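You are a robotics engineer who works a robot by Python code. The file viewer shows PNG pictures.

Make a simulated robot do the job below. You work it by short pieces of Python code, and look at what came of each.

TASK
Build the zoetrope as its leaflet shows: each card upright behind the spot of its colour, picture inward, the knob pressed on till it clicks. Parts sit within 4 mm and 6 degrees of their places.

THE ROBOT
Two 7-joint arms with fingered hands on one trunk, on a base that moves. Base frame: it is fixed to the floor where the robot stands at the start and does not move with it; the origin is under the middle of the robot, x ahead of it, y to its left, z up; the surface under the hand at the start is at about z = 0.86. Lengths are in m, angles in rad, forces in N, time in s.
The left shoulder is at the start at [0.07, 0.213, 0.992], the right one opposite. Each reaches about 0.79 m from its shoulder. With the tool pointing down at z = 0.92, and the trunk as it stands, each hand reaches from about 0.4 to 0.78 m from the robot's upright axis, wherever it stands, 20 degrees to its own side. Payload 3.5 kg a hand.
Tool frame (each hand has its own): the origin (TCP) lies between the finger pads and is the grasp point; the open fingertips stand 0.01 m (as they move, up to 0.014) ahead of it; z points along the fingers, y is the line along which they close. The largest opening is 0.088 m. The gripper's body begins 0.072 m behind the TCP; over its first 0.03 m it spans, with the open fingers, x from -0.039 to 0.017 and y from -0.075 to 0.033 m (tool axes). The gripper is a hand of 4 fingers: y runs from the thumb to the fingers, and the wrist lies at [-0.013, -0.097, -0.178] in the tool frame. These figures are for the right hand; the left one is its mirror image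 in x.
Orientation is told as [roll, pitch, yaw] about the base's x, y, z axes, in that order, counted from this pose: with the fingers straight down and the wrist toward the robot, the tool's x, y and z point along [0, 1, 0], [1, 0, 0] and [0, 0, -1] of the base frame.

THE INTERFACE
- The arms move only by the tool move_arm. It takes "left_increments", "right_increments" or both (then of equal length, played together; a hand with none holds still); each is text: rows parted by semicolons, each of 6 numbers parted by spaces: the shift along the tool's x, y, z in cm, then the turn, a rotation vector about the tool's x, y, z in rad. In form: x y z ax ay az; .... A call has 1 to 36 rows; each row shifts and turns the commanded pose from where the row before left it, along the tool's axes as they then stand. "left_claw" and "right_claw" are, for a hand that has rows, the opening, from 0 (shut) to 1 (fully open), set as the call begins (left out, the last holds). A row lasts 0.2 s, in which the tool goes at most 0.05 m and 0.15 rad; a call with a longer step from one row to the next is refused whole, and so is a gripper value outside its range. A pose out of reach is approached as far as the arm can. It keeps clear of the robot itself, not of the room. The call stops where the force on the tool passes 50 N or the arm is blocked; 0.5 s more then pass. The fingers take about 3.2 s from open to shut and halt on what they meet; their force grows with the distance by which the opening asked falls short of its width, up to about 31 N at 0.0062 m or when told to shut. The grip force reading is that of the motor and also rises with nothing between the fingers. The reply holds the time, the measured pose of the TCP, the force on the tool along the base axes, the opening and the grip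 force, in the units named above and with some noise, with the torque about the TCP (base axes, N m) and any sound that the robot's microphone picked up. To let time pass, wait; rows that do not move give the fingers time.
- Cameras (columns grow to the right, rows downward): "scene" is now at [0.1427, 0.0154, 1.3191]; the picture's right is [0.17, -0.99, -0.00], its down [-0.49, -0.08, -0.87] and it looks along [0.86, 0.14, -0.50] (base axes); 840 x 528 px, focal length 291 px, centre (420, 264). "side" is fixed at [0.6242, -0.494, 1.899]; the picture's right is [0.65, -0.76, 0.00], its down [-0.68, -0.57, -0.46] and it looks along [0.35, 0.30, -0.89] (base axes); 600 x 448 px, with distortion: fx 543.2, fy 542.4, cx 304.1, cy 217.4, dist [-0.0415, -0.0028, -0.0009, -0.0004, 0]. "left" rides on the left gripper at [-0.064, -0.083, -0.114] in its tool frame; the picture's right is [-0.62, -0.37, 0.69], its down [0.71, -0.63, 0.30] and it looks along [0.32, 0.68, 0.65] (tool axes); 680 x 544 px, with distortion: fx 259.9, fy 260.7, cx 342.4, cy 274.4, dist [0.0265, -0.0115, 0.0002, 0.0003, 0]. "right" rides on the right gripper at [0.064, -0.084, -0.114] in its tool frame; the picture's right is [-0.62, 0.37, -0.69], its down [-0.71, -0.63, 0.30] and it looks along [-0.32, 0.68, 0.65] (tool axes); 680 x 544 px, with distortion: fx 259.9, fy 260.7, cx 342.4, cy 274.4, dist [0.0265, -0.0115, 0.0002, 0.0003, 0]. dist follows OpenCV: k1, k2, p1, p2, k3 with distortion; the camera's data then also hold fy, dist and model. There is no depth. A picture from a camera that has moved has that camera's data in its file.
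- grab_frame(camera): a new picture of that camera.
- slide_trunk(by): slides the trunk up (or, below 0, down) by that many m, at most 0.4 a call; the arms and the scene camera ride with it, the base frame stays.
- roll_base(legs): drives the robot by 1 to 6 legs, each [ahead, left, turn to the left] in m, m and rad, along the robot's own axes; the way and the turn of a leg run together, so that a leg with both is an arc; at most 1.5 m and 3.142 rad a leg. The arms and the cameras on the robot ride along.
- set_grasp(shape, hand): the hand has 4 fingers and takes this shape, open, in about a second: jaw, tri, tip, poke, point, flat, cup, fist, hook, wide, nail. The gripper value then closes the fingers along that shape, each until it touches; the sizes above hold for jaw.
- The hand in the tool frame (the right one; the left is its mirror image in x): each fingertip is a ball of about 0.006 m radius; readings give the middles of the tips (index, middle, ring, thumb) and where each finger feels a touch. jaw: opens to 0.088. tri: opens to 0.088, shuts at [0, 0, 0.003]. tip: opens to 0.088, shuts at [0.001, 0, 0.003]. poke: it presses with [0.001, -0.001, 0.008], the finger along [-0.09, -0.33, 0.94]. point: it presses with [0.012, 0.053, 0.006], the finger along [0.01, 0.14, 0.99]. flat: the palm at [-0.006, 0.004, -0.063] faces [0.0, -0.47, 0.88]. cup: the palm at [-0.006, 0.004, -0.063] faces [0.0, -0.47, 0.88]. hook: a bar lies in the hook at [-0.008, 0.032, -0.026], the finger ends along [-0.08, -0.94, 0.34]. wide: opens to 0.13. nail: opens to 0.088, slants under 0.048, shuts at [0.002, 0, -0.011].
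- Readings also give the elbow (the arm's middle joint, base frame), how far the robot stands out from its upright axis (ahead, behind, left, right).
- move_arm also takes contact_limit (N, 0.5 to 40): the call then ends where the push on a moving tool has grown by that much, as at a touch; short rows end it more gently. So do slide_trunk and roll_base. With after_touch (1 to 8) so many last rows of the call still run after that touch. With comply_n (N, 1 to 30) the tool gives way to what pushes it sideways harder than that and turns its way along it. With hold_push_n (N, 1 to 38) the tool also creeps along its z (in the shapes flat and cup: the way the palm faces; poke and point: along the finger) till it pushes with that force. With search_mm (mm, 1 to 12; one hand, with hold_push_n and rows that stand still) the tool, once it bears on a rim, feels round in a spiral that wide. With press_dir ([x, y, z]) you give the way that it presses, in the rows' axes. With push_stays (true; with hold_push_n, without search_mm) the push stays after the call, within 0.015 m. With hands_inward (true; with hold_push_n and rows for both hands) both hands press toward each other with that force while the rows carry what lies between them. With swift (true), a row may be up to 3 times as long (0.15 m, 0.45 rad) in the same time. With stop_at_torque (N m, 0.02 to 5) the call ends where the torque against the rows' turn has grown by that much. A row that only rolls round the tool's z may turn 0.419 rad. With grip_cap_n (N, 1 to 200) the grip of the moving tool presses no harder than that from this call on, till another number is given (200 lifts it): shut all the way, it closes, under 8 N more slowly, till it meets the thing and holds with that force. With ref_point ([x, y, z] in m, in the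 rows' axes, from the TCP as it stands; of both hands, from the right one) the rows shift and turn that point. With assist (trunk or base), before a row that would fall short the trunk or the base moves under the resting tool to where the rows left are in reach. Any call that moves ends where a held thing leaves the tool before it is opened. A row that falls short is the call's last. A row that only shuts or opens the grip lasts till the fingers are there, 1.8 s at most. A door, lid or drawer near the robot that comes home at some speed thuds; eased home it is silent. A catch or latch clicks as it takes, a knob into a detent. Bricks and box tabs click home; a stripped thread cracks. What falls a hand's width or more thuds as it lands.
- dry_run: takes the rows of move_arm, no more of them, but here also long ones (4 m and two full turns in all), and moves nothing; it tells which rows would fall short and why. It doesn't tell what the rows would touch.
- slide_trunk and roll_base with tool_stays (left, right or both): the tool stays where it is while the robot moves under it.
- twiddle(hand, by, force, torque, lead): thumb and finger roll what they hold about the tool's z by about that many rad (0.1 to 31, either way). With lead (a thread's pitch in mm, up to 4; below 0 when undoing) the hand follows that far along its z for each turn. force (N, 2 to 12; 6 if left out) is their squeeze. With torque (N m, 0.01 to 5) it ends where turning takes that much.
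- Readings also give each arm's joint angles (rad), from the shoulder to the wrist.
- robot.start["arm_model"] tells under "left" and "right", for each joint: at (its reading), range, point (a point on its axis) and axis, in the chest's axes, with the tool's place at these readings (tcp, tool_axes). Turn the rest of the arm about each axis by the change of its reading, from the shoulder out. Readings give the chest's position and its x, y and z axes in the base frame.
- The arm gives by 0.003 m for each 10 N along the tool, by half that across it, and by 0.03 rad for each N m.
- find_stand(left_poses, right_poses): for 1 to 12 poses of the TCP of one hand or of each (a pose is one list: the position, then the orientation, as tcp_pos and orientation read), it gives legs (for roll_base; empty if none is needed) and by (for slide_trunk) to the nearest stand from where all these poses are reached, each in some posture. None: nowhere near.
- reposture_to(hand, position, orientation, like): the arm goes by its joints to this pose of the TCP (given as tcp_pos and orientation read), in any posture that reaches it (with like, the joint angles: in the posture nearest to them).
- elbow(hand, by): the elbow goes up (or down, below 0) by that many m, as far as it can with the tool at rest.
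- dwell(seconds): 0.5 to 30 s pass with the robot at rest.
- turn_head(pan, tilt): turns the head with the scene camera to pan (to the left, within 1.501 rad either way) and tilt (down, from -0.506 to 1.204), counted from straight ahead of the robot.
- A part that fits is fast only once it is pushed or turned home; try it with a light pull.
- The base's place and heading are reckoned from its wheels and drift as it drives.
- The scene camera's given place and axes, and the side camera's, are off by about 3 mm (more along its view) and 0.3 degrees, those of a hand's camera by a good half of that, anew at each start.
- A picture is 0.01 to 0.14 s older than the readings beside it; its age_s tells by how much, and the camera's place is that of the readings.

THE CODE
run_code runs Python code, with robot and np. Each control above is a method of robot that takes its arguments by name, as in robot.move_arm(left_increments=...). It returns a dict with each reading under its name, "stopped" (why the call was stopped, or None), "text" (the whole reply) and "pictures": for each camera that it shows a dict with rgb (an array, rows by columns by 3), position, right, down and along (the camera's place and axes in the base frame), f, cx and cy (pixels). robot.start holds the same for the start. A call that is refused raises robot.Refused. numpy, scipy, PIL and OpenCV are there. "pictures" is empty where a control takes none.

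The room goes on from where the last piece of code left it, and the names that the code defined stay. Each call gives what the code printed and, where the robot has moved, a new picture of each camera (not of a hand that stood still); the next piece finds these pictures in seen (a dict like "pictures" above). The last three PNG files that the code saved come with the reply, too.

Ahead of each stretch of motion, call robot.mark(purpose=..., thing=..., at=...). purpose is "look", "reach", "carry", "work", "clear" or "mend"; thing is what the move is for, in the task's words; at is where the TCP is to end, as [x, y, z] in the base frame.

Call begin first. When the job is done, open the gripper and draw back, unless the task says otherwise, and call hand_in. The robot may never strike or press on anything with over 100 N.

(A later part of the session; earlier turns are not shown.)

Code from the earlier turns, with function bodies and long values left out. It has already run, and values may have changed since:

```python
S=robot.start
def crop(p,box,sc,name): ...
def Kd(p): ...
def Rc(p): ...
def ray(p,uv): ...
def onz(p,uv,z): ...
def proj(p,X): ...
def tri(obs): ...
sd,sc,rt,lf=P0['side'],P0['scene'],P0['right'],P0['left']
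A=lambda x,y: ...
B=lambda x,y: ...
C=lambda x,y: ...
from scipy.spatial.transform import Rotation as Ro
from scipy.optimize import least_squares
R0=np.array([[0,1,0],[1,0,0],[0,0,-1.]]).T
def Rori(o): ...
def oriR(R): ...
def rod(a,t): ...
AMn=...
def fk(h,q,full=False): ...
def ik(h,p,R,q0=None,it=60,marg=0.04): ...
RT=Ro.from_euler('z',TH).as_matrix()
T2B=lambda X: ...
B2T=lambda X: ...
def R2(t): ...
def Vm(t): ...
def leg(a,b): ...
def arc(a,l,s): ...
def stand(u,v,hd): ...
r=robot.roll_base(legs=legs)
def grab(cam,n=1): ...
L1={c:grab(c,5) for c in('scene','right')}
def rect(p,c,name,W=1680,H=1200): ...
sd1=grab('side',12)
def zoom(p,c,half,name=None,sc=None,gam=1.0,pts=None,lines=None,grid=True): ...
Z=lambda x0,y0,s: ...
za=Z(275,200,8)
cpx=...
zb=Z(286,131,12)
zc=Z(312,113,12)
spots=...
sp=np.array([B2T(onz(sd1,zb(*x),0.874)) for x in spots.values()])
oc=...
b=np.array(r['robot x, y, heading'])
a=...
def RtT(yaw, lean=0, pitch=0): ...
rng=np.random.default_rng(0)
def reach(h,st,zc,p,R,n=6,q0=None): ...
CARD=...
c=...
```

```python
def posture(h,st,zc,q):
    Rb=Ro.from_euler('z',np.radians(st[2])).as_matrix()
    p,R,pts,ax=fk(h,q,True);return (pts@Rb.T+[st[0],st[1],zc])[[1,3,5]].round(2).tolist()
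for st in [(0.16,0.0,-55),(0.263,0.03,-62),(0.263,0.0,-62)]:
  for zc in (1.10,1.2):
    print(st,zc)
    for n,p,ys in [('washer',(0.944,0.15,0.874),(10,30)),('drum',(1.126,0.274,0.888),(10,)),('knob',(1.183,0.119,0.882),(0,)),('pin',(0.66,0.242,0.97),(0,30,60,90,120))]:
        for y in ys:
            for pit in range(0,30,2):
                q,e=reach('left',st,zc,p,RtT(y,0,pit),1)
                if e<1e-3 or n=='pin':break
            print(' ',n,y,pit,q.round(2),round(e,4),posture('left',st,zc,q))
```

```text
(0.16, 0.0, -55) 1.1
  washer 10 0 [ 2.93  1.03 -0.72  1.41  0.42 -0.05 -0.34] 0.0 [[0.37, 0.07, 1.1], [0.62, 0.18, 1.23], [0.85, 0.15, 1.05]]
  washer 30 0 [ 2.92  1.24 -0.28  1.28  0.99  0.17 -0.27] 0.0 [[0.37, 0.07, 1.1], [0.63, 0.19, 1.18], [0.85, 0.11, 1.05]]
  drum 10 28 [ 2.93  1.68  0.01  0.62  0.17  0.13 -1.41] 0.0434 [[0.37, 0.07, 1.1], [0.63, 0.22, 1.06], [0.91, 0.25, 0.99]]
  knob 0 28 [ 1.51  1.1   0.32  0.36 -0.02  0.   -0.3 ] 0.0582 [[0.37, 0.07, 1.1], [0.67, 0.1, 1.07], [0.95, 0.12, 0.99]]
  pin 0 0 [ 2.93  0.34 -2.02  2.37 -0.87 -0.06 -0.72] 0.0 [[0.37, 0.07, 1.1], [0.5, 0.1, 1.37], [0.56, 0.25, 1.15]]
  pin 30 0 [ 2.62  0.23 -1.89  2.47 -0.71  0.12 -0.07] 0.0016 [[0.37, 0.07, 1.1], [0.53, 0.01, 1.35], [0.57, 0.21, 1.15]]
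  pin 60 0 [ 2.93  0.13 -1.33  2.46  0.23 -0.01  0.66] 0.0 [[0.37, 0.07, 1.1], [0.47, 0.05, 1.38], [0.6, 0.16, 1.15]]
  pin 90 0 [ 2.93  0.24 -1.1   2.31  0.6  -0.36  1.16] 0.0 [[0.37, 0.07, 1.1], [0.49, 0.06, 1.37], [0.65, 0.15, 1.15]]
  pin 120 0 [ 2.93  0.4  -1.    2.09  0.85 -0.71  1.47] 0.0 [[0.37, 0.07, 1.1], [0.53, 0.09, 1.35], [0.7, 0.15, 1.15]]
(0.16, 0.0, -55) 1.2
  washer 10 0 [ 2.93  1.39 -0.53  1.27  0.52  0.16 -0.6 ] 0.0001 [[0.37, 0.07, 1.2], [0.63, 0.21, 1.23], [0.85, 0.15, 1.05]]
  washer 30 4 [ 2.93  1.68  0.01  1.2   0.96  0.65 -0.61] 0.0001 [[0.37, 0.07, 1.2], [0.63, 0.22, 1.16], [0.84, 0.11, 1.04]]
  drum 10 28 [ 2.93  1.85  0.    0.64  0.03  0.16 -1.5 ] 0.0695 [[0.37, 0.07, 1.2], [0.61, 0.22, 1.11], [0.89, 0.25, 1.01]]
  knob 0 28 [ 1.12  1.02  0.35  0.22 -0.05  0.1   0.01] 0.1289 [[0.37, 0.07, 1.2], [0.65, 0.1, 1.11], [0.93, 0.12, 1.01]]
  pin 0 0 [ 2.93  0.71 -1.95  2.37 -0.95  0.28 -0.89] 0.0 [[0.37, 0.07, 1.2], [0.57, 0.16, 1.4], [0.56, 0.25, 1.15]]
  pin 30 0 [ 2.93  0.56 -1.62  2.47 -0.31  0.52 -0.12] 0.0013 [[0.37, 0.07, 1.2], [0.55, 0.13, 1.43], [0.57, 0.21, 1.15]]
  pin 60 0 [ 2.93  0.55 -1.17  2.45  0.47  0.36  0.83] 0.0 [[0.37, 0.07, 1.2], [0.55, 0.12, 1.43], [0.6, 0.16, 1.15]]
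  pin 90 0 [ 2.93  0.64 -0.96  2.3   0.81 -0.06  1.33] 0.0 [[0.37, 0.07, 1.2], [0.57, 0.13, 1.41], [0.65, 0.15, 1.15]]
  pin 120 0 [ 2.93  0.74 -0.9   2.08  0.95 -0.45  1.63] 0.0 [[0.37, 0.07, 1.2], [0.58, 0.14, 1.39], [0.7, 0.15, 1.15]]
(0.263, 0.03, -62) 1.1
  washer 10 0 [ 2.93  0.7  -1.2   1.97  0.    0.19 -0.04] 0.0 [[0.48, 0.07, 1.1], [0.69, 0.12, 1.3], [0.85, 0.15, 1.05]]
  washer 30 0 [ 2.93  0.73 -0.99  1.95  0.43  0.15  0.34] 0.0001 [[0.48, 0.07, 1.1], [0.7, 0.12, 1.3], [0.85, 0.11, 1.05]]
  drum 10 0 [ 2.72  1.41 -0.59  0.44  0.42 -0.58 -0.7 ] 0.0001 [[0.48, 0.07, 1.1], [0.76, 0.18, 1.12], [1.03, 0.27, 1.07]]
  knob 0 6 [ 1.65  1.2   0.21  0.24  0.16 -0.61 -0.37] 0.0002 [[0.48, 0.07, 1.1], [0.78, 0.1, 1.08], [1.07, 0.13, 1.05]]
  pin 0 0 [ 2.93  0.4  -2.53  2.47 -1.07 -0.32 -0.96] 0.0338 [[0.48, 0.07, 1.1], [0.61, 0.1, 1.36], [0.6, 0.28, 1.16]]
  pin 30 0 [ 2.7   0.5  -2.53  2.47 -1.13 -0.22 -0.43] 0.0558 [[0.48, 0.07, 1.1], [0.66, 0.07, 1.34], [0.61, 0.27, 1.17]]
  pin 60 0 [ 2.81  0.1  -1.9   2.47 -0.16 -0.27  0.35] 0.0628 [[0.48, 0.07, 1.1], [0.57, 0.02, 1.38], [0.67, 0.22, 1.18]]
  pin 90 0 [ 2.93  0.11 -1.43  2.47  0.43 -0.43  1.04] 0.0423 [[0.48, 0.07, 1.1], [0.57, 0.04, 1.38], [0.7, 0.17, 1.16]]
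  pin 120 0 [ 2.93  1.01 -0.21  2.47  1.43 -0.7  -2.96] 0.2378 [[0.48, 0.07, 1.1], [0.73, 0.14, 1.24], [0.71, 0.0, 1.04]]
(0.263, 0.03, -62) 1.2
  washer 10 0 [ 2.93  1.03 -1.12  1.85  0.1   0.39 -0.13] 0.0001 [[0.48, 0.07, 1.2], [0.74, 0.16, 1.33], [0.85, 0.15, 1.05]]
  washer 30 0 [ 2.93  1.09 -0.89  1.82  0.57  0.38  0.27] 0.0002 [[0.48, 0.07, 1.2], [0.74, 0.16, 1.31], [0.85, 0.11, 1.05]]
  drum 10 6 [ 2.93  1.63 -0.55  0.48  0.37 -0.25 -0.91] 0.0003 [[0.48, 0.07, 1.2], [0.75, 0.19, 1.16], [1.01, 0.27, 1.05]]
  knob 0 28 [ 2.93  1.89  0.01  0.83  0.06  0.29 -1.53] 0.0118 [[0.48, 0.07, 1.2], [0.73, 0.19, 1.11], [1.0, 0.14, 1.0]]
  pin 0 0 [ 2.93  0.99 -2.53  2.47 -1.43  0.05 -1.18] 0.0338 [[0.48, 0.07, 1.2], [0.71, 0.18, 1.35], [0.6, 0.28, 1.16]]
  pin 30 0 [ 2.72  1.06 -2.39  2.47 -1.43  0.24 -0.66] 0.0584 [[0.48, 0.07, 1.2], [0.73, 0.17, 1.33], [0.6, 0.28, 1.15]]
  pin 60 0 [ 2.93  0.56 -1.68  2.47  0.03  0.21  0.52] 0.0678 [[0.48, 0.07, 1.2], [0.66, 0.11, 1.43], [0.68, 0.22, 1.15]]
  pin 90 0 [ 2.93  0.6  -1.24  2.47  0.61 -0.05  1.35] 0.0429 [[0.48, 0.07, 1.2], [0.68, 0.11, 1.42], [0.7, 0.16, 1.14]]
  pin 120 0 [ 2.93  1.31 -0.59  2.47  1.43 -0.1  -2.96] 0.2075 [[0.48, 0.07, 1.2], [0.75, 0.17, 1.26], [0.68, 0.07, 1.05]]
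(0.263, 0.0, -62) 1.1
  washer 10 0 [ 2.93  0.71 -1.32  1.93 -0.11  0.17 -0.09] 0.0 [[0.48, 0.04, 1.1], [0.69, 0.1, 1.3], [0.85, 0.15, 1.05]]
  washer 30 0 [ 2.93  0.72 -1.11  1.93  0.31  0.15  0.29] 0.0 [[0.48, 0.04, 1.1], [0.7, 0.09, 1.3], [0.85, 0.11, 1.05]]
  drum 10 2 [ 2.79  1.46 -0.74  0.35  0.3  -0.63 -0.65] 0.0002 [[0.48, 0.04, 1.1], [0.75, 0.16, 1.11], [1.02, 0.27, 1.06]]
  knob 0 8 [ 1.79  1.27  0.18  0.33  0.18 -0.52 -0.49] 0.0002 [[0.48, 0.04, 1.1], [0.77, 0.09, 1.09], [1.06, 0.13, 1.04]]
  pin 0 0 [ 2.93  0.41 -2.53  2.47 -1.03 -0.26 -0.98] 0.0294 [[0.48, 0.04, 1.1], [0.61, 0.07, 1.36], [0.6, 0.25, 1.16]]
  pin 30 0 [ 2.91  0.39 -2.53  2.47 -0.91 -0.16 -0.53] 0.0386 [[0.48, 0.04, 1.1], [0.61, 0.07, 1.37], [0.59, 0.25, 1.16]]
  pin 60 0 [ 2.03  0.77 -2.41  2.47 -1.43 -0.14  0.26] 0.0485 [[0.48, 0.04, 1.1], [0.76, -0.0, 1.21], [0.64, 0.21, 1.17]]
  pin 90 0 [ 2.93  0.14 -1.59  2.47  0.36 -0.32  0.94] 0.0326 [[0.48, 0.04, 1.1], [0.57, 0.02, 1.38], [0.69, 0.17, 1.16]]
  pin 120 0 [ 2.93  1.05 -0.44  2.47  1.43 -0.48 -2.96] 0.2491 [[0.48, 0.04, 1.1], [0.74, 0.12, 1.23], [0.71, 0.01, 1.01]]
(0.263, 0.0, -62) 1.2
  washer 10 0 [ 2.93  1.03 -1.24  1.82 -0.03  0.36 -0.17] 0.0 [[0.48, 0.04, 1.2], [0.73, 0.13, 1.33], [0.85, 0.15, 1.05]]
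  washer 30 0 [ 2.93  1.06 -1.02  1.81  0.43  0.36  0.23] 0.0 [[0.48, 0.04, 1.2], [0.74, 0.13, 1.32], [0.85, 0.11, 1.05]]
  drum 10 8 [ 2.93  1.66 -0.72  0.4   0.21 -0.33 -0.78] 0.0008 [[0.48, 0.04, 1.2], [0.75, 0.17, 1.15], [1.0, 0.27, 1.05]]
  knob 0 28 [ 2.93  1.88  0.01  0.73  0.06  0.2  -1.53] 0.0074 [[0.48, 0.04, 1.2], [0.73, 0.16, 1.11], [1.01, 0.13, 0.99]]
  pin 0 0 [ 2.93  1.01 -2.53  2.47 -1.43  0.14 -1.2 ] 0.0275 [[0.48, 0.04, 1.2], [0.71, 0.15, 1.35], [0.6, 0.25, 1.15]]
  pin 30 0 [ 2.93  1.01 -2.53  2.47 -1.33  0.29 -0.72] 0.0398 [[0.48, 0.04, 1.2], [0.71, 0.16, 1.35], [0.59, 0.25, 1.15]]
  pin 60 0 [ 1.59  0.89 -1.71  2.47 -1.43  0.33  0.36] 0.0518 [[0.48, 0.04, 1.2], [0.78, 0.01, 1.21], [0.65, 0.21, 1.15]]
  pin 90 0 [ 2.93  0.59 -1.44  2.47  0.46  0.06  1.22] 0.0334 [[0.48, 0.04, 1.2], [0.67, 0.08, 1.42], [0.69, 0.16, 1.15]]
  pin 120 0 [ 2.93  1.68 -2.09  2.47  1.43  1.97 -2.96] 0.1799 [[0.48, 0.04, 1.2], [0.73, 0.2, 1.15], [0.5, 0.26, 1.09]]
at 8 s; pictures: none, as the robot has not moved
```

```python
fl=lambda a:[float(x) for x in a]
robot.mark(purpose='reach',thing='washer',at=fl(T2B([0.944,0.150,0.874])))
r=robot.slide_trunk(by=0.09)
w=[np.array(r['robot x, y, heading']),stand(0.31,0.94,np.radians(-47)),stand(0.15,0.64,np.radians(-48)),stand(0.16,-0.08,np.radians(-50))]
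r=robot.roll_base(legs=[leg(w[i],w[i+1]) for i in range(3)])
r=robot.turn_head(pan=1.15,tilt=0.62)
print(r['text'],w[-1])
```

```text
time_s: 20.1
left_tcp_pos: [0.4821, -0.5337, 1.203]
left_orientation: [0.001, 0.001, -1.243]
left_force: [-0.3, 0.2, 0.0]
left_torque: [-0.04, -0.01, 0.01]
left_finger_gap: 0.0877
left_grasp_force: 0.0
left_shape: jaw
left_fingertips: [[-0.0051, 0.0487, 0.0019], [0.0087, 0.0493, 0.0033], [0.0239, 0.0499, 0.0], [0.0006, -0.0502, 0.0014]]
left_joint angles: [2.911, 0.386, 0.616, 1.457, 0.993, -0.7, -0.604]
left_elbow: [0.4453, -0.1684, 1.3508]
right_tcp_pos: [0.1011, -0.6587, 1.2084]
right_orientation: [-0.001, 0.003, -1.243]
right_force: [0.4, 0.9, -0.2]
right_torque: [-0.03, 0.0, -0.02]
right_finger_gap: 0.088
right_grasp_force: 0.1
right_shape: jaw
right_fingertips: [[0.0051, 0.0488, 0.0028], [-0.0089, 0.0495, 0.0031], [-0.0234, 0.0501, 0.0004], [-0.0002, -0.0502, 0.0015]]
right_joint angles: [2.965, 0.23, 0.529, 1.496, 0.787, -0.78, -0.382]
right_elbow: [-0.1061, -0.3409, 1.363]
trunk travel left (down, up): [-0.645, 0.195]
robot x, y, heading: [0.1044, -0.1199, -1.243]
stands out: [0.579, 0.265, 0.385, 0.336]
chest position: [0.1016, -0.1215, 1.0829]
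chest axes: [[0.3221, -0.9467, -0.0025], [0.9467, 0.3221, -0.0003], [0.0011, -0.0022, 1.0]]
head pan, tilt: [1.15, 0.618] [ 0.1233 -0.1296 -1.2197]
at 20 s; pictures: scene, right, left, side
```

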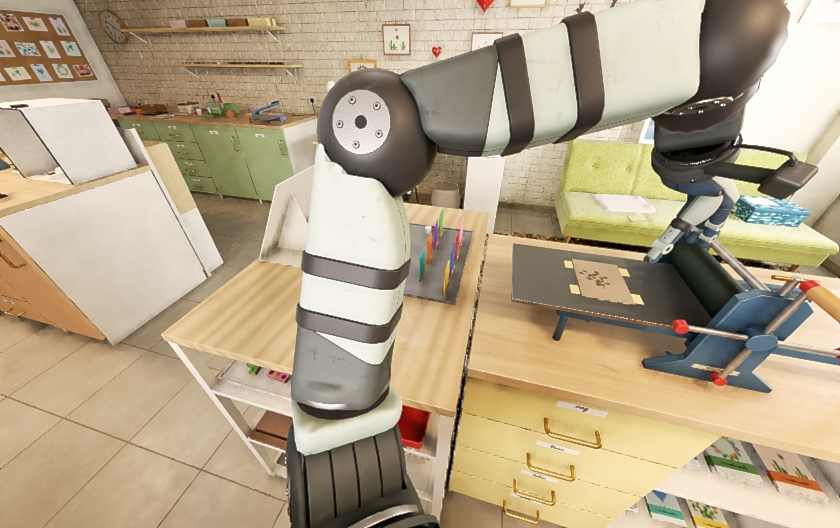

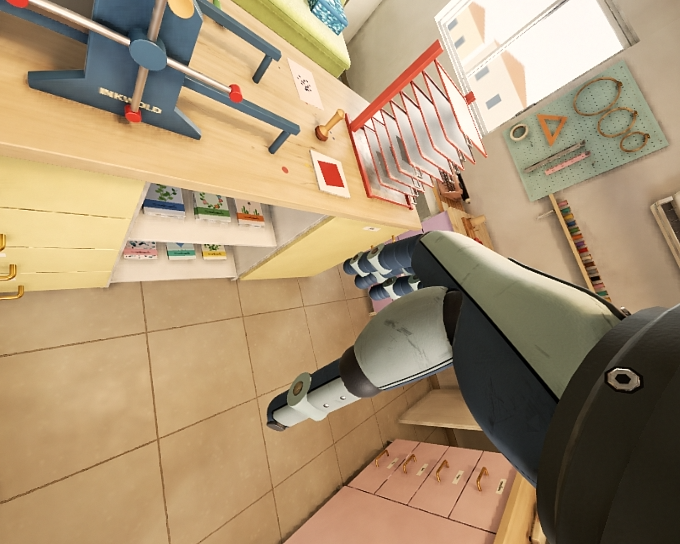

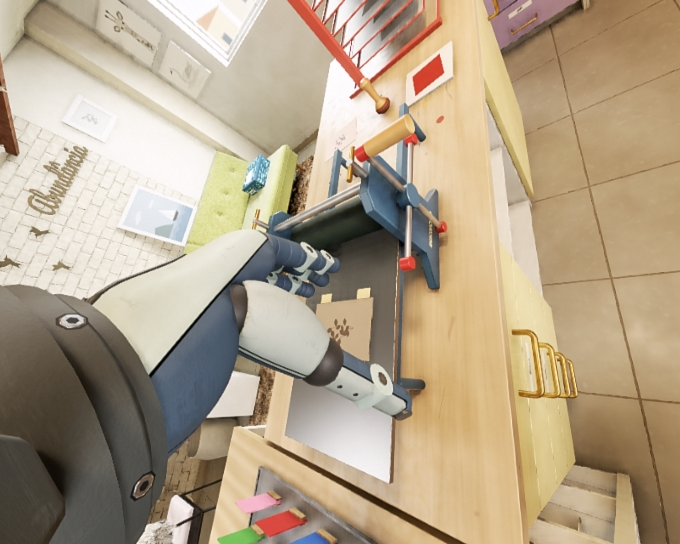

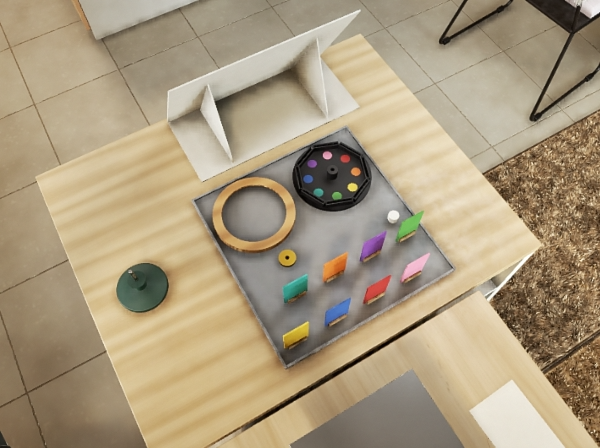

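```python
W1={c:grab(c,4) for c in('scene','left','right')}
g=robot.grab_frame(camera='left');print(g.keys(),g['text'])
print('crank end',B2T(tri([(W1['left'],(410,125)),(W1['right'],(180,7))])[0]),'crank root',B2T(tri([(W1['left'],(360,154)),(W1['scene'],(806,287))])[0]),'knob',B2T(tri([(W1['left'],(407,263)),(W1['scene'],(680,326))])[0]))
LM=dict(c1=[0.725,0.39,0.86],c3=[1.315,-0.5695,.86],c4=[0.4823,-0.2666,.86],lt1=[0.9689,0.1315,1.125],lb=[1.0224,0.27,.86],tr2=[0.77,-0.3246,0.8657])
pts=proj(W1['scene'],list(LM.values())+[T2B([c[0]+s*.026,c[1],0.954]) for c in CARD.values() for s in(-1,1)])
zoom(W1['scene'],(330,300),(180,130),'a.png',4,pts=pts)
pts=proj(W1['left'],[T2B([c[0]+s*.026,c[1],z]) for c in CARD.values() for s in(-1,1) for z in (0.866,0.954)])
zoom(W1['left'],(290,490),(90,54),'b.png',7,pts=pts)
```

```text
dict_keys(['stopped', 'text', 'taken', 'pictures']) taken
crank end [ 0.6516 -0.5765  1.1216] crank root [ 0.7341 -0.5863  1.1132] knob [ 0.73   -0.4674  0.9959]
a.png x0,y0,sc 150 170 4
b.png x0,y0,sc 200 436 7
at 20 s; pictures: a.png, b.png
```

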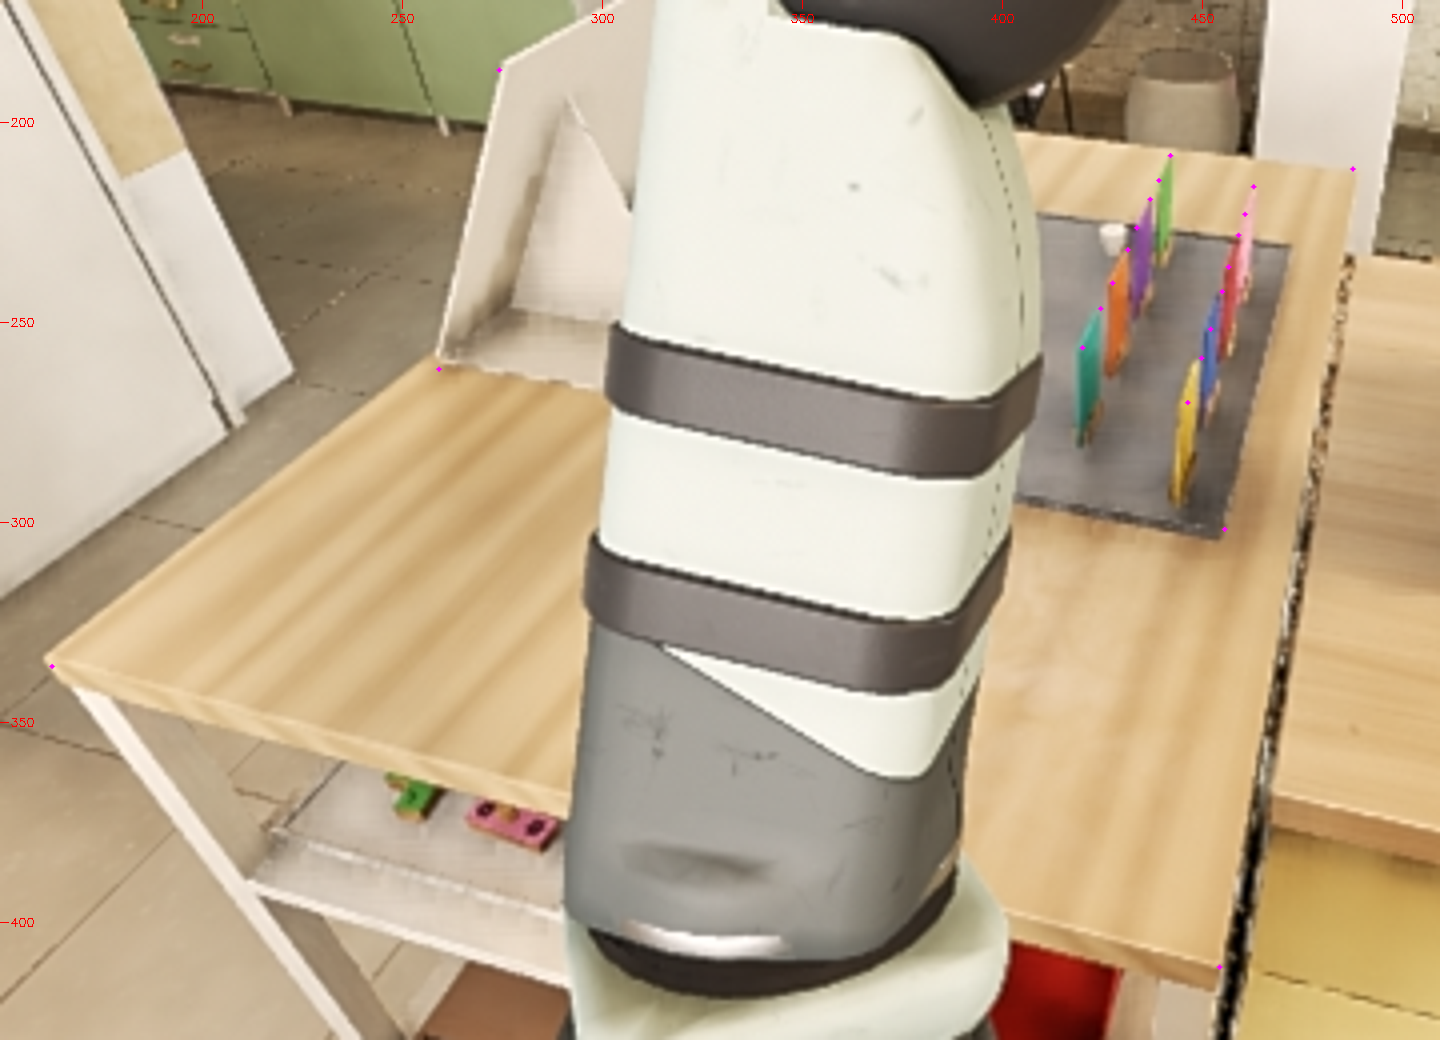

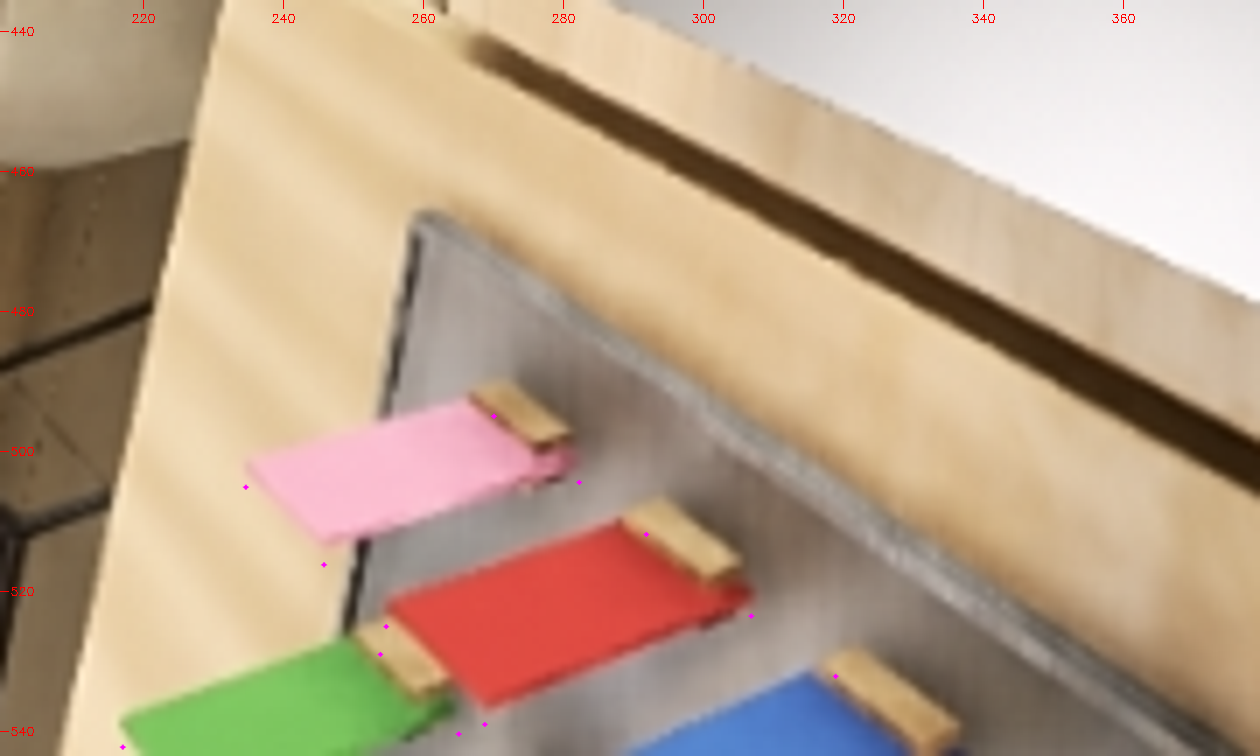

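```python
from scipy.spatial.transform import Slerp
from scipy.interpolate import PchipInterpolator
ST={'r':r}
def pose(h='left',r=None):
    r=r or ST['r']; return B2T(r[h+'_tcp_pos']),RT.T@Rori(r[h+'_orientation'])
def tpic(p):
    p=dict(p)
    for k in('position','right','down','along'):p[k]=B2T(p[k])
    return p
def gt(cam='left',n=4): return tpic(grab(cam,n))
def plan(wps,h='left',v=0.04,w=0.125,start=None,ease=True):
    wps=[start or pose(h)]+[(np.array(p,float),R) for p,R in wps]
    Ps=np.array([p for p,R in wps]);Rs=Ro.from_matrix([R for p,R in wps])
    d=np.maximum(np.linalg.norm(np.diff(Ps,axis=0),axis=1)/v,(Rs[:-1].inv()*Rs[1:]).magnitude()/w)+1e-3
    t=np.r_[0,np.cumsum(d)];f=PchipInterpolator(t,Ps);sl=Slerp(t,Rs)
    tt=np.linspace(0,t[-1],600);PP=f(tt);RR=sl(tt)
    s=np.r_[0,np.cumsum(np.maximum(np.linalg.norm(np.diff(PP,axis=0),axis=1)/v,(RR[:-1].inv()*RR[1:]).magnitude()/w)+1e-9)]
    n=1
    while True:
        k=np.arange(n);wt=np.minimum(1,np.minimum(k+1,n-k)/2.5) if ease else np.ones(n)
        if wt.sum()>=s[-1]-1e-6:break
        n+=1
    ts=np.clip(np.interp(np.cumsum(wt)/wt.sum()*s[-1],s,tt),0,t[-1])
    return [wps[0]]+[(f(x),sl(x).as_matrix()) for x in ts]
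def rows(ps,still=0):
    out=[]
    for (p0,Ra),(p1,Rb) in zip(ps[:-1],ps[1:]):
        d=Ra.T@(p1-p0)*100;a=Ro.from_matrix(Ra.T@Rb).as_rotvec()
        out.append(' '.join('%.5f'%x for x in np.r_[d,a]))
    return '; '.join(out+['0 0 0 0 0 0']*still)
def rep(r,h='left'):
    p,R=pose(h,r)
    print('t',r['time_s'],'stop',r['stopped'],'p',p,'ori',np.degrees(oriR(R)).round(2),'F',B2T(r[h+'_force']).round(1),'gap',r[h+'_finger_gap'],'gf',r[h+'_grasp_force'],'q',r[h+'_joint angles'],'zc',r['chest position'][2])
    known=set(S.keys())
    for l in r['text'].split('\n'):
        if l.split(':')[0] not in known: print('   >',l)
def run(ps,h='left',claw=None,still=0,**kw):
    a={h+'_increments':rows(ps,still)}
    if claw is not None:a[h+'_claw']=float(claw)
    r=robot.move_arm(**a,**kw);ST['r']=r;rep(r,h)
    if len(ps)>1:
        p,R=pose(h);print('   err mm',((p-ps[-1][0])*1e3).round(1),'deg',np.degrees(Ro.from_matrix(R@ps[-1][1].T).as_rotvec()).round(2))
    return r
def go(wps,h='left',claw=None,v=0.04,w=0.125,still=0,ease=True,**kw): return run(plan(wps,h,v,w,ease=ease),h,claw,still,**kw)
def dry(ps,h='left'):
    r=robot.dry_run(**{h+'_increments':rows(ps)});print(len(ps)-1,'rows:',r['text']);return r
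def mark(pu,th,p): robot.mark(purpose=pu,thing=th,at=fl(T2B(p)))
print(pose())
ps=plan([([0.80,-0.03,1.13],RtT(-30)),([0.944,0.147,0.99],RtT(-20))])
dry(ps+[(np.array([0.944,0.147,0.868]),RtT(-20)),(np.array([0.944,0.147,0.98]),RtT(-20)),(np.array([0.66,0.24,0.99]),RtT(45)),(np.array([0.66,0.24,0.91]),RtT(45))])
zoom(W1['scene'],(735,200),90,'a.png',6,gam=.7)
```

```text
(array([ 0.6349, -0.3379,  1.203 ]), array([[ 0.7808,  0.6247,  0.0002],
       [ 0.6247, -0.7808,  0.0014],
       [ 0.001 , -0.001 , -1.    ]]))
22 rows: left hand would fall short: row 5, 6, 7, 8, 9, 10, 11, 12, 13, 14, 15, 16, 17, 18, 19, 20, 21, 22 (row 5: joint 1, 5 at its end (1 is at the shoulder); short by 0.02 m and 0.017 rad; another posture of the arm reaches the last pose; with assist the robot looks for a place from which the rows are in reach)
left fingertips at the last pose, as now bent (base frame): [[0.747, 0.019, 0.908], [0.742, 0.032, 0.907], [0.736, 0.045, 0.91], [0.655, -0.018, 0.909]]
a.png x0,y0,sc 645 110 6
at 20 s; pictures: scene, side, a.png
```

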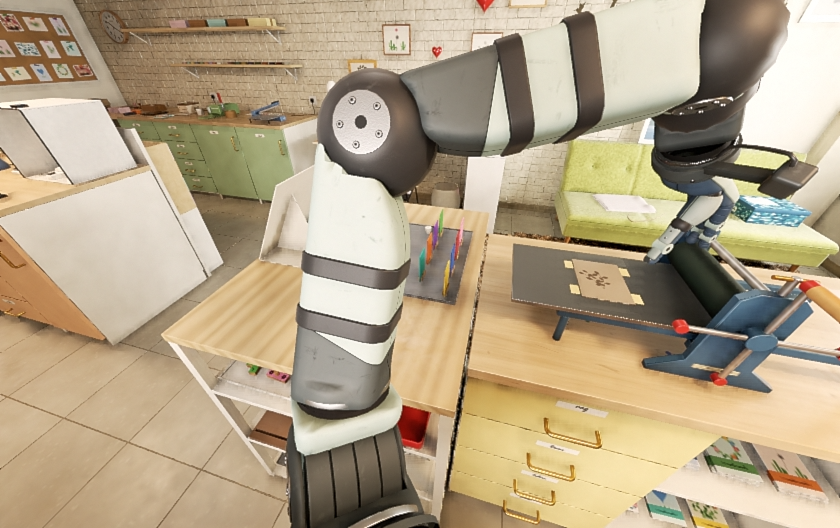

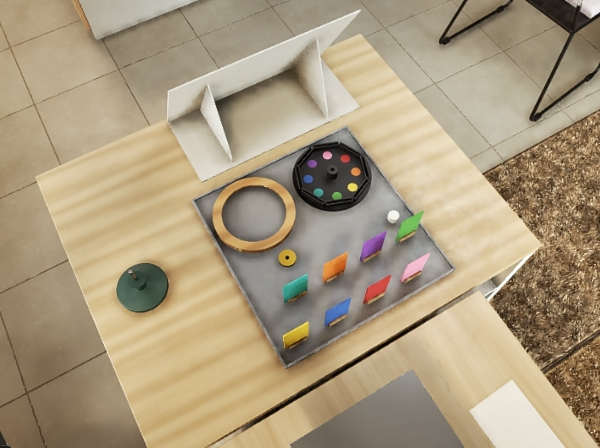

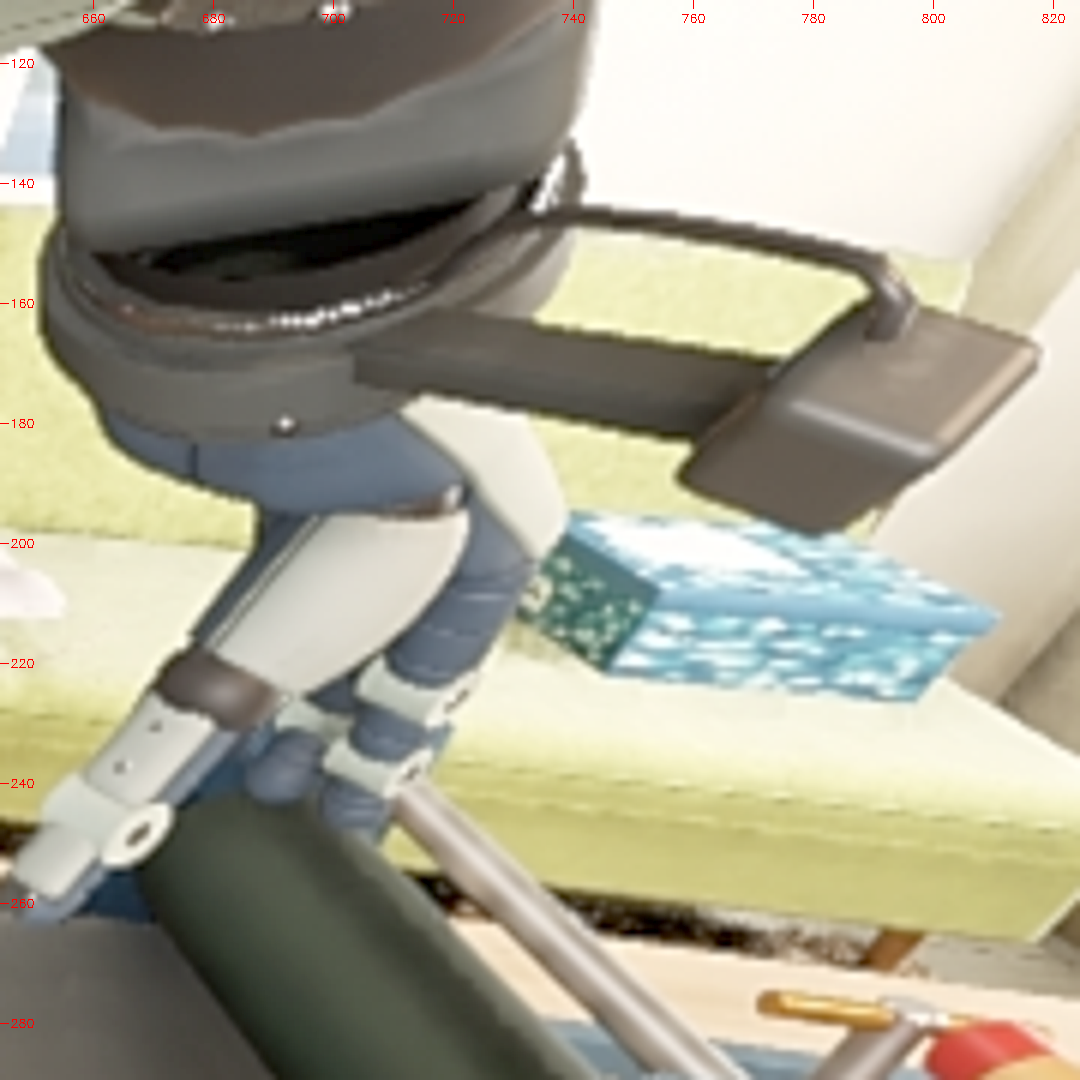

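```python
tail=[(np.array([0.944,0.147,0.868]),RtT(-20)),(np.array([0.944,0.147,0.98]),RtT(-20)),(np.array([0.66,0.24,0.99]),RtT(45)),(np.array([0.66,0.24,0.91]),RtT(45))]
for mid in [([0.72,-0.22,1.09],RtT(-50)),([0.76,-0.2,1.12],RtT(-55)),([0.72,-0.25,1.05],RtT(-60))]:
    ps=plan([mid,([0.944,0.147,0.99],RtT(-20))])
    dry(ps+tail)
def chest(r=None):
    r=r or ST['r'];return B2T(r['chest position']),RT.T@np.array(r['chest axes']).T
def ikT(p,R,q0=None,h='left',**k):
    c,Rk=chest();return ik(h,Rk.T@(np.array(p)-c),Rk.T@R,ST['r'][h+'_joint angles'] if q0 is None else q0,**k)
def fkT(q,h='left'):
    c,Rk=chest();p,R,pts,ax=fk(h,q,True);return Rk@p+c,Rk@R,pts@Rk.T+c
q1,e=ikT([0.944,0.147,0.99],RtT(-20),[2.5,1.0,-1.0,1.2,-.4,-.3,-.5]);print(q1,e)
q0=np.array(r['left_joint angles'])
for s in np.linspace(0,1,6):
    p,R,pts=fkT(q0+s*(q1-q0));print(p,np.degrees(oriR(R)).round(0),pts[3])
```

```text
22 rows: left hand would fall short: row 9, 10, 11, 12, 13, 14, 15, 16, 17, 18, 19, 20, 21, 22 (row 9: joint 1, 5 at its end (1 is at the shoulder); short by 0.01 m and 0.017 rad; another posture of the arm reaches the last pose; with assist the robot looks for a place from which the rows are in reach)
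left fingertips at the last pose, as now bent (base frame): [[0.747, 0.019, 0.908], [0.742, 0.032, 0.907], [0.736, 0.045, 0.91], [0.655, -0.019, 0.909]]
22 rows: left hand would fall short: row 12, 13, 14, 21, 22 (row 12: joint 1, 5 at its end (1 is at the shoulder); short by 0.028 m and 0.035 rad; another posture of the arm reaches the last pose; with assist the robot looks for a place from which the rows are in reach)
left fingertips at the last pose, as now bent (base frame): [[0.747, 0.019, 0.908], [0.742, 0.032, 0.907], [0.736, 0.045, 0.91], [0.656, -0.018, 0.909]]
23 rows: left hand would fall short: row 13, 14, 15, 16, 17, 18, 19, 22, 23 (row 13: joint 1, 5 at its end (1 is at the shoulder); short by 0.039 m and 0.052 rad; another posture of the arm reaches the last pose; with assist the robot looks for a place from which the rows are in reach)
left fingertips at the last pose, as now bent (base frame): [[0.747, 0.019, 0.908], [0.742, 0.032, 0.907], [0.736, 0.045, 0.91], [0.655, -0.019, 0.909]]
[ 2.8069  0.968  -1.0989  0.8477 -0.5153 -0.7331 -0.3211] 6.506233176153341e-05
[ 0.6321 -0.3363  1.2051] [ -0.  -0. -51.] [ 0.4741 -0.0076  1.3499]
[ 0.7562 -0.2919  1.1874] [ -8.  -4. -42.] [0.5083 0.013  1.3302]
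[ 0.8635 -0.2056  1.1509] [-12.  -6. -32.] [0.5375 0.0366 1.3057]
[ 0.9347 -0.091   1.1003] [-11.  -7. -25.] [0.5602 0.0621 1.2775]
[0.9608 0.0326 1.0442] [ -7.  -5. -21.] [0.5757 0.0885 1.2473]
[0.9439 0.147  0.99  ] [  0.  -0. -20.] [0.5839 0.1143 1.2168]
at 20 s; pictures: scene, side
```

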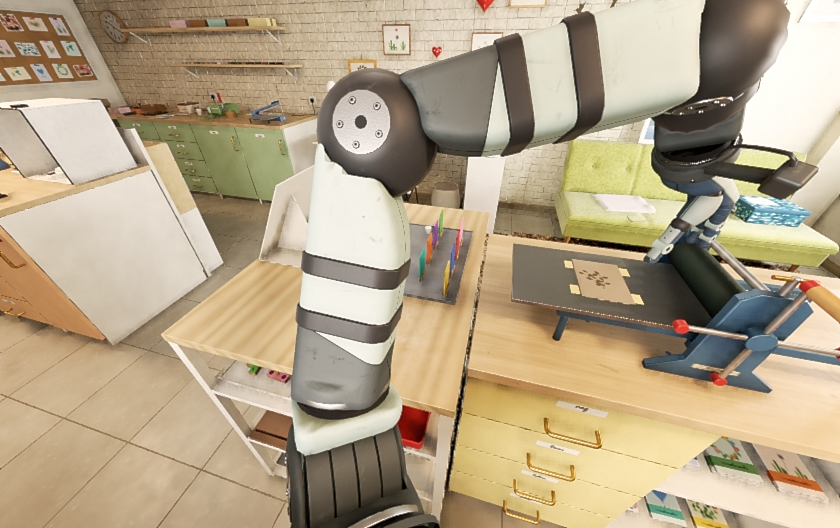

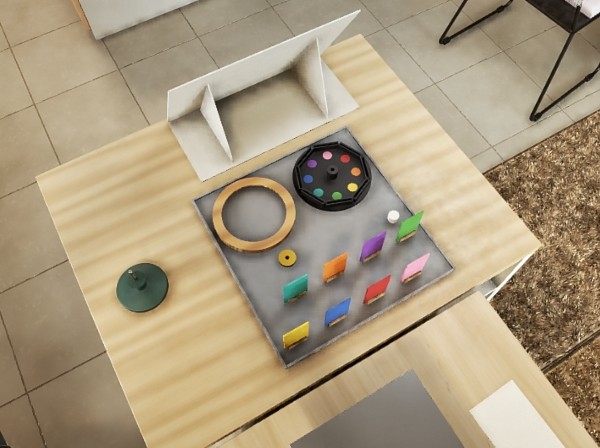

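```python
mark('reach','washer',[0.944,0.147,0.87])
r=robot.set_grasp(shape='nail',hand='left');ST['r']=r
pt=[0.935,0.135,1.03];Rt=RtT(-20)
q1,e=ikT(pt,Rt,[2.5,1.0,-1.0,1.2,-.4,-.3,-.5]);print(q1,e)
r=robot.reposture_to(hand='left',position=fl(T2B(pt)),orientation=fl(oriR(RT@Rt)),like=fl(q1));ST['r']=r;rep(r);print(r['left_fingertips'])
H1=gt();H1s=gt('scene')
```

```text
[ 2.855   0.8747 -1.1315  0.8926 -0.5318 -0.7739 -0.2765] 9.847368452955388e-05
t 24.9 stop None p [0.9355 0.135  1.0296] ori [  0.11  -0.29 -20.23] F [ 0.5 -0.  -0.4] gap 0.086 gf 0.0 q [2.868, 0.86, -1.145, 0.915, -0.538, -0.763, -0.279] zc 1.0818
[[0.0, 0.0485, 0.0026], [0.0067, -0.0036, -0.0396], [0.0208, -0.0059, -0.0464], [0.0006, -0.0502, 0.0014]]
at 25 s; pictures: scene, left, side
```

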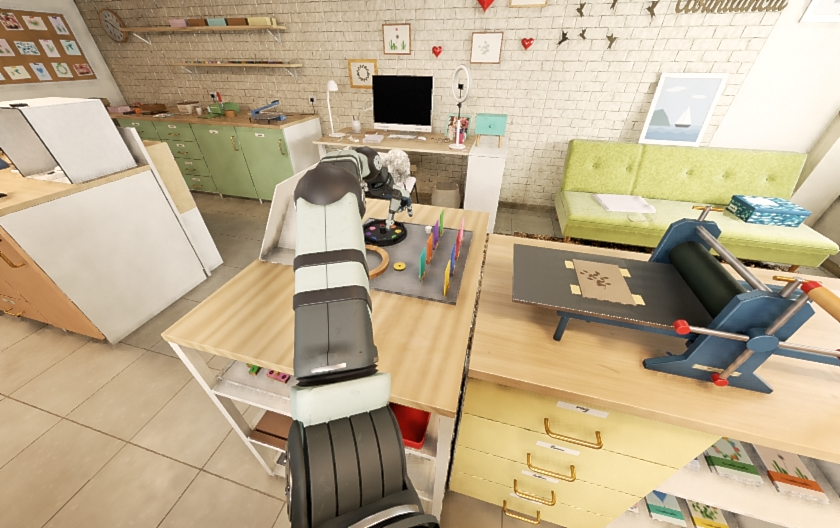

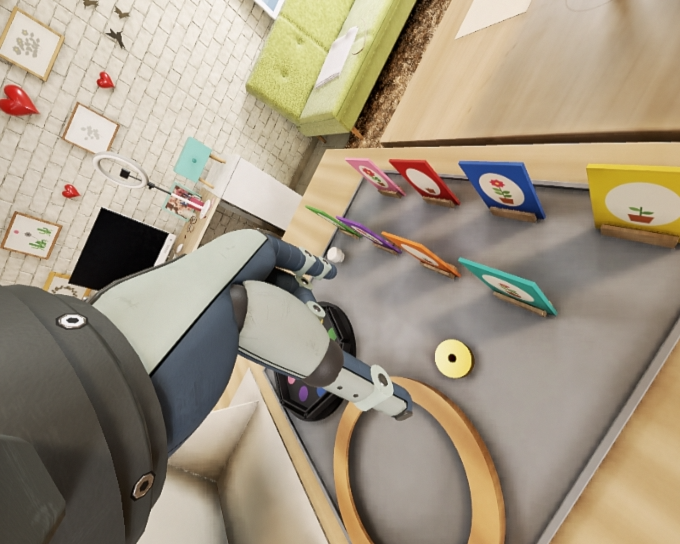

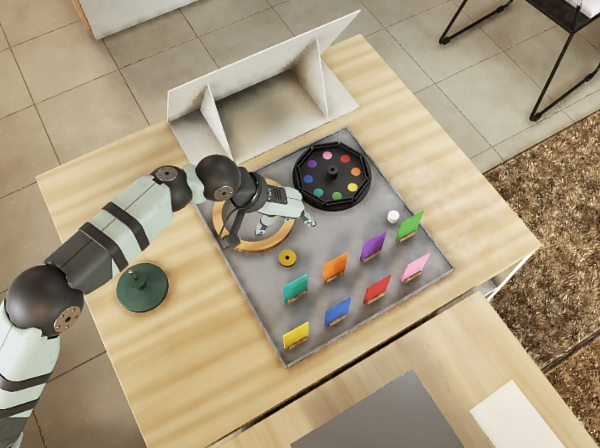

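```python
gs=[robot.grab_frame(camera='left')['pictures']['left'] for i in range(6)]
print(np.array([np.r_[g['position'],g['along']] for g in gs]))
zoom(H1,(453,358),30,'a.png',14)
zoom(H1,(490,235),(190,95),'b.png',4)
print(onz(H1,(452.5,358),0.873),tri([(H1,(452.5,358)),(H1s,(399,266))]))
```

```text
[[ 0.8206 -0.1863  1.1437  0.7352 -0.1936 -0.6496]
 [ 0.8206 -0.1863  1.1437  0.7352 -0.1936 -0.6496]
 [ 0.8206 -0.1863  1.1437  0.7352 -0.1936 -0.6496]
 [ 0.8206 -0.1863  1.1437  0.7352 -0.1936 -0.6496]
 [ 0.8206 -0.1863  1.1437  0.7352 -0.1936 -0.6496]
 [ 0.8206 -0.1863  1.1437  0.7352 -0.1936 -0.6496]]
a.png x0,y0,sc 423 328 14
b.png x0,y0,sc 300 140 4
[0.9429 0.1454 0.873 ] (array([0.9413, 0.1478, 0.8746]), [array([-0.5,  2.9]), array([ 0.9, -0. ])])
at 25 s; pictures: a.png, b.png
```

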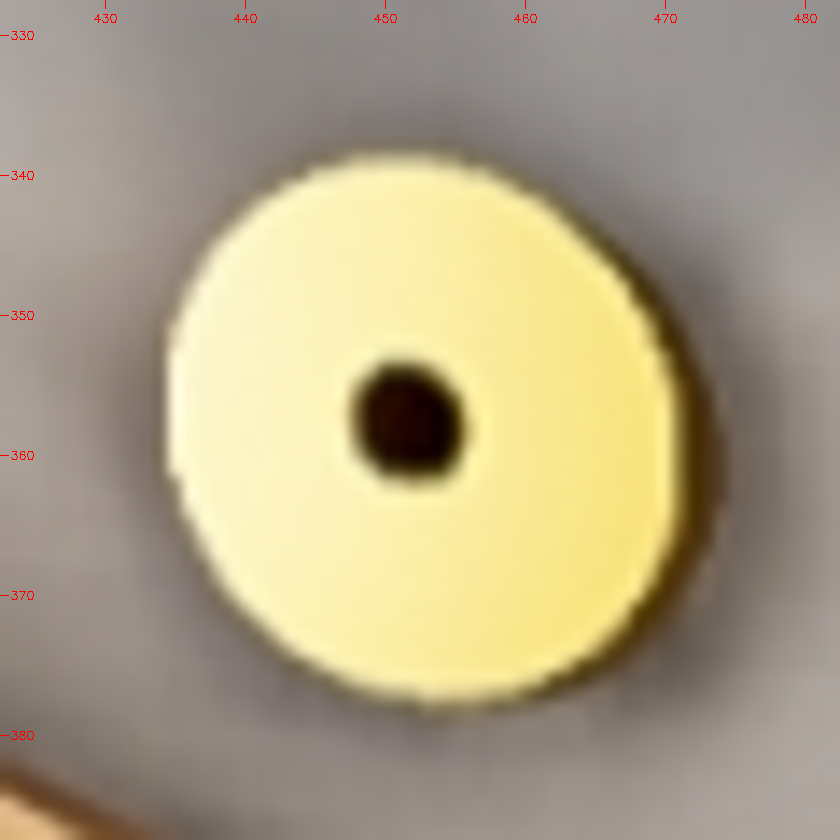

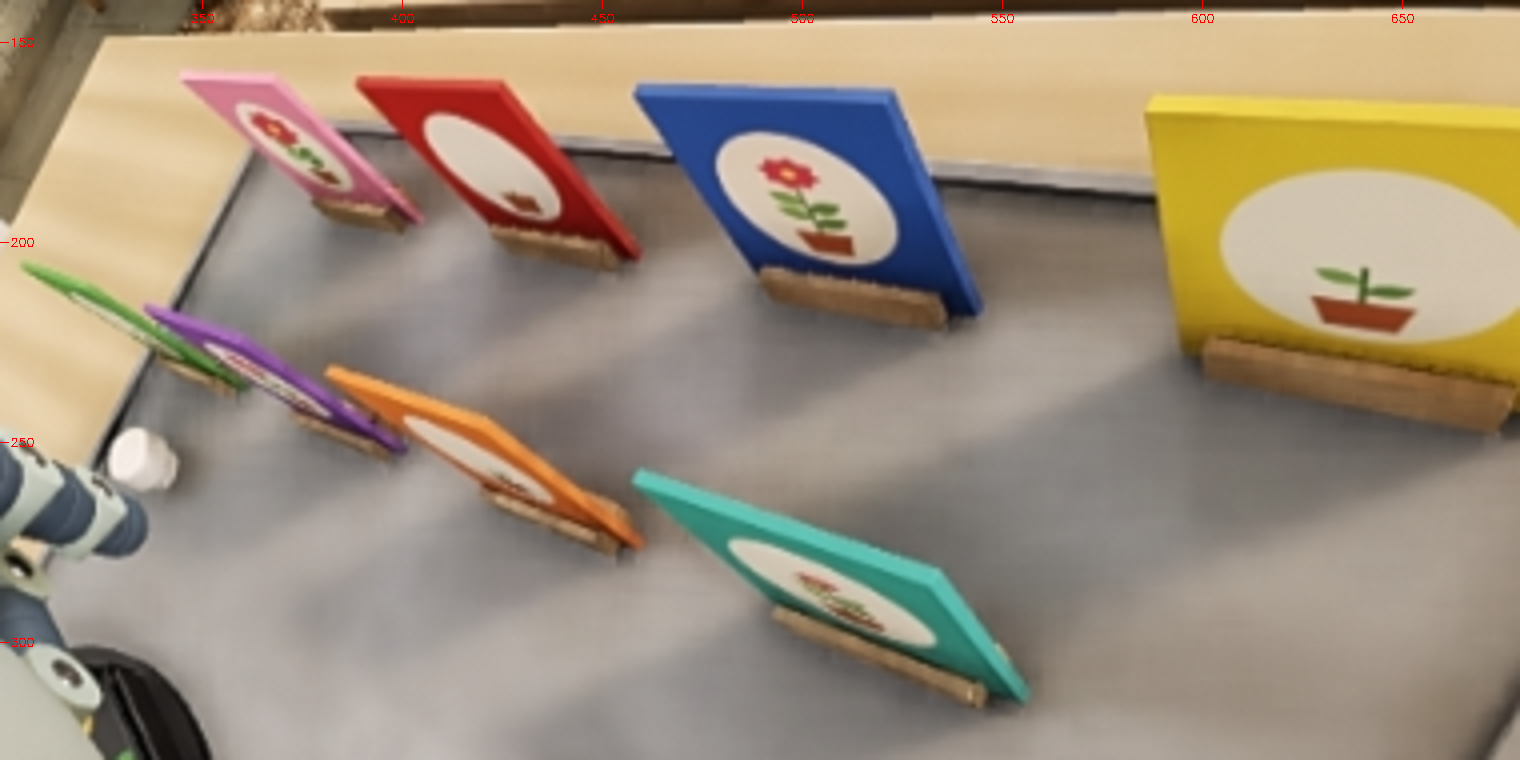

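```python
from scipy.ndimage import map_coordinates
def edges(p,uv,nrm,rad=3,chan=None,sign=0):
    im=p['rgb'].astype(float);s=np.arange(-rad-1,rad+1.01,0.125)
    X=uv[:,None,:]+nrm[:,None,:]*s[None,:,None]
    pr=np.stack([map_coordinates(im[...,c],[X[...,1],X[...,0]],order=1,mode='nearest') for c in range(3)],-1)
    k=8;d=pr[:,2*k:]-pr[:,:-2*k];ss=s[k:-k]
    g=np.linalg.norm(d,axis=2) if chan is None else (d@np.array(chan,float))
    if chan is not None: g=abs(g) if sign==0 else g*sign
    i=g.argmax(1);gm=g.max(1)
    wt=np.clip(g-0.6*gm[:,None],0,None)*(abs(ss[None]-ss[i][:,None])<1.3)
    off=(wt*ss).sum(1)/(wt.sum(1)+1e-9)
    return uv+nrm*off[:,None],gm
def circ(c,r,n=72,R=np.eye(3),a0=0,a1=360):
    a=np.radians(np.linspace(a0,a1,n));return np.array(c)+r*np.c_[np.cos(a),np.sin(a),0*a]@R.T
def nrm2(uv):
    t=np.gradient(uv,axis=0);t/=np.linalg.norm(t,axis=1)[:,None];return np.c_[t[:,1],-t[:,0]]
def fitcirc(p,c,r,z,chan=None,a0=0,a1=360,rad=3,gmin=15,fixr=False):
    x=np.r_[c[:2],r]
    for it in range(3):
        uv=proj(p,circ([*x[:2],z],x[2],72,a0=a0,a1=a1));e,g=edges(p,uv,nrm2(uv),rad if it==0 else min(rad,2),chan)
        X=np.array([onz(p,q,z) for q in e[g>gmin]])[:,:2]
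        s=least_squares(lambda x:np.r_[np.linalg.norm(X-x[:2],axis=1)-(r if fixr else x[2]),1e-3*(x[2]-r)],x,loss='cauchy',f_scale=2e-4);x=s.x
    return x,float(np.median(abs(s.fun)))
MT=[]
def mount(p,r,h='left'):
    Rt_=Rori(r[h+'_orientation']);return Rt_.T@(p['position']-r[h+'_tcp_pos']),Rt_.T@Rc(p)
for p,rr in [(lf,S),(gs[0],r)]:
    t,Rm=mount(p,rr);print(t,Ro.from_matrix(Rm).as_rotvec())
x,e=fitcirc(H1,[0.943,0.1454],0.018,0.873,chan=(1,1,0));print(x,e,fitcirc(H1,x,0.004,0.873,chan=(1,1,0),rad=2))
r=go([([x[0],x[1],0.905],RtT(-20))],claw=0.047/0.088,v=0.03);print(r['left_fingertips'])
t,Rm=mount(r['pictures']['left'],r);print(t,Ro.from_matrix(Rm).as_rotvec())
H2=gt()
for z in (0.870,0.873,0.876):print(z,fitcirc(H1,x,0.018,z,chan=(1,1,0)),fitcirc(H2,x,0.018,z,chan=(1,1,0),rad=5))
```

```text
[-0.0642 -0.0841 -0.1155] [-0.7857 -0.7638 -2.2422]
[-0.0637 -0.0829 -0.1146] [-0.7851 -0.7633 -2.2423]
[0.9436 0.1455 0.0182] 6.862828656454753e-05 (array([0.9437, 0.1456, 0.0039]), 4.856365326750883e-05)
t 26.6 stop None p [0.9416 0.1457 0.905 ] ori [ -0.23   0.52 -19.71] F [-0.5 -0.2  0.2] gap 0.0478 gf 0.0 q [2.684, 1.037, -1.061, 0.949, -0.517, -0.539, -0.368] zc 1.0818
   > left joints allow a turn about the tool's z of: [0.349, -1.92]
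   err mm [-2.   0.2 -0. ] deg [-0.04  0.56  0.29]
[[-0.0011, 0.0288, -0.0107], [0.0067, -0.0036, -0.0396], [0.021, -0.0062, -0.0478], [0.0003, -0.0311, -0.0095]]
Traceback (most recent call last):
  File "code19", line 32, in <module>
    t,Rm=mount(r['pictures']['left'],r);print(t,Ro.from_matrix(Rm).as_rotvec())
               ~~~~~~~~~~~~~^^^^^^^^
KeyError: 'left'
at 27 s; pictures: scene, left, side
```

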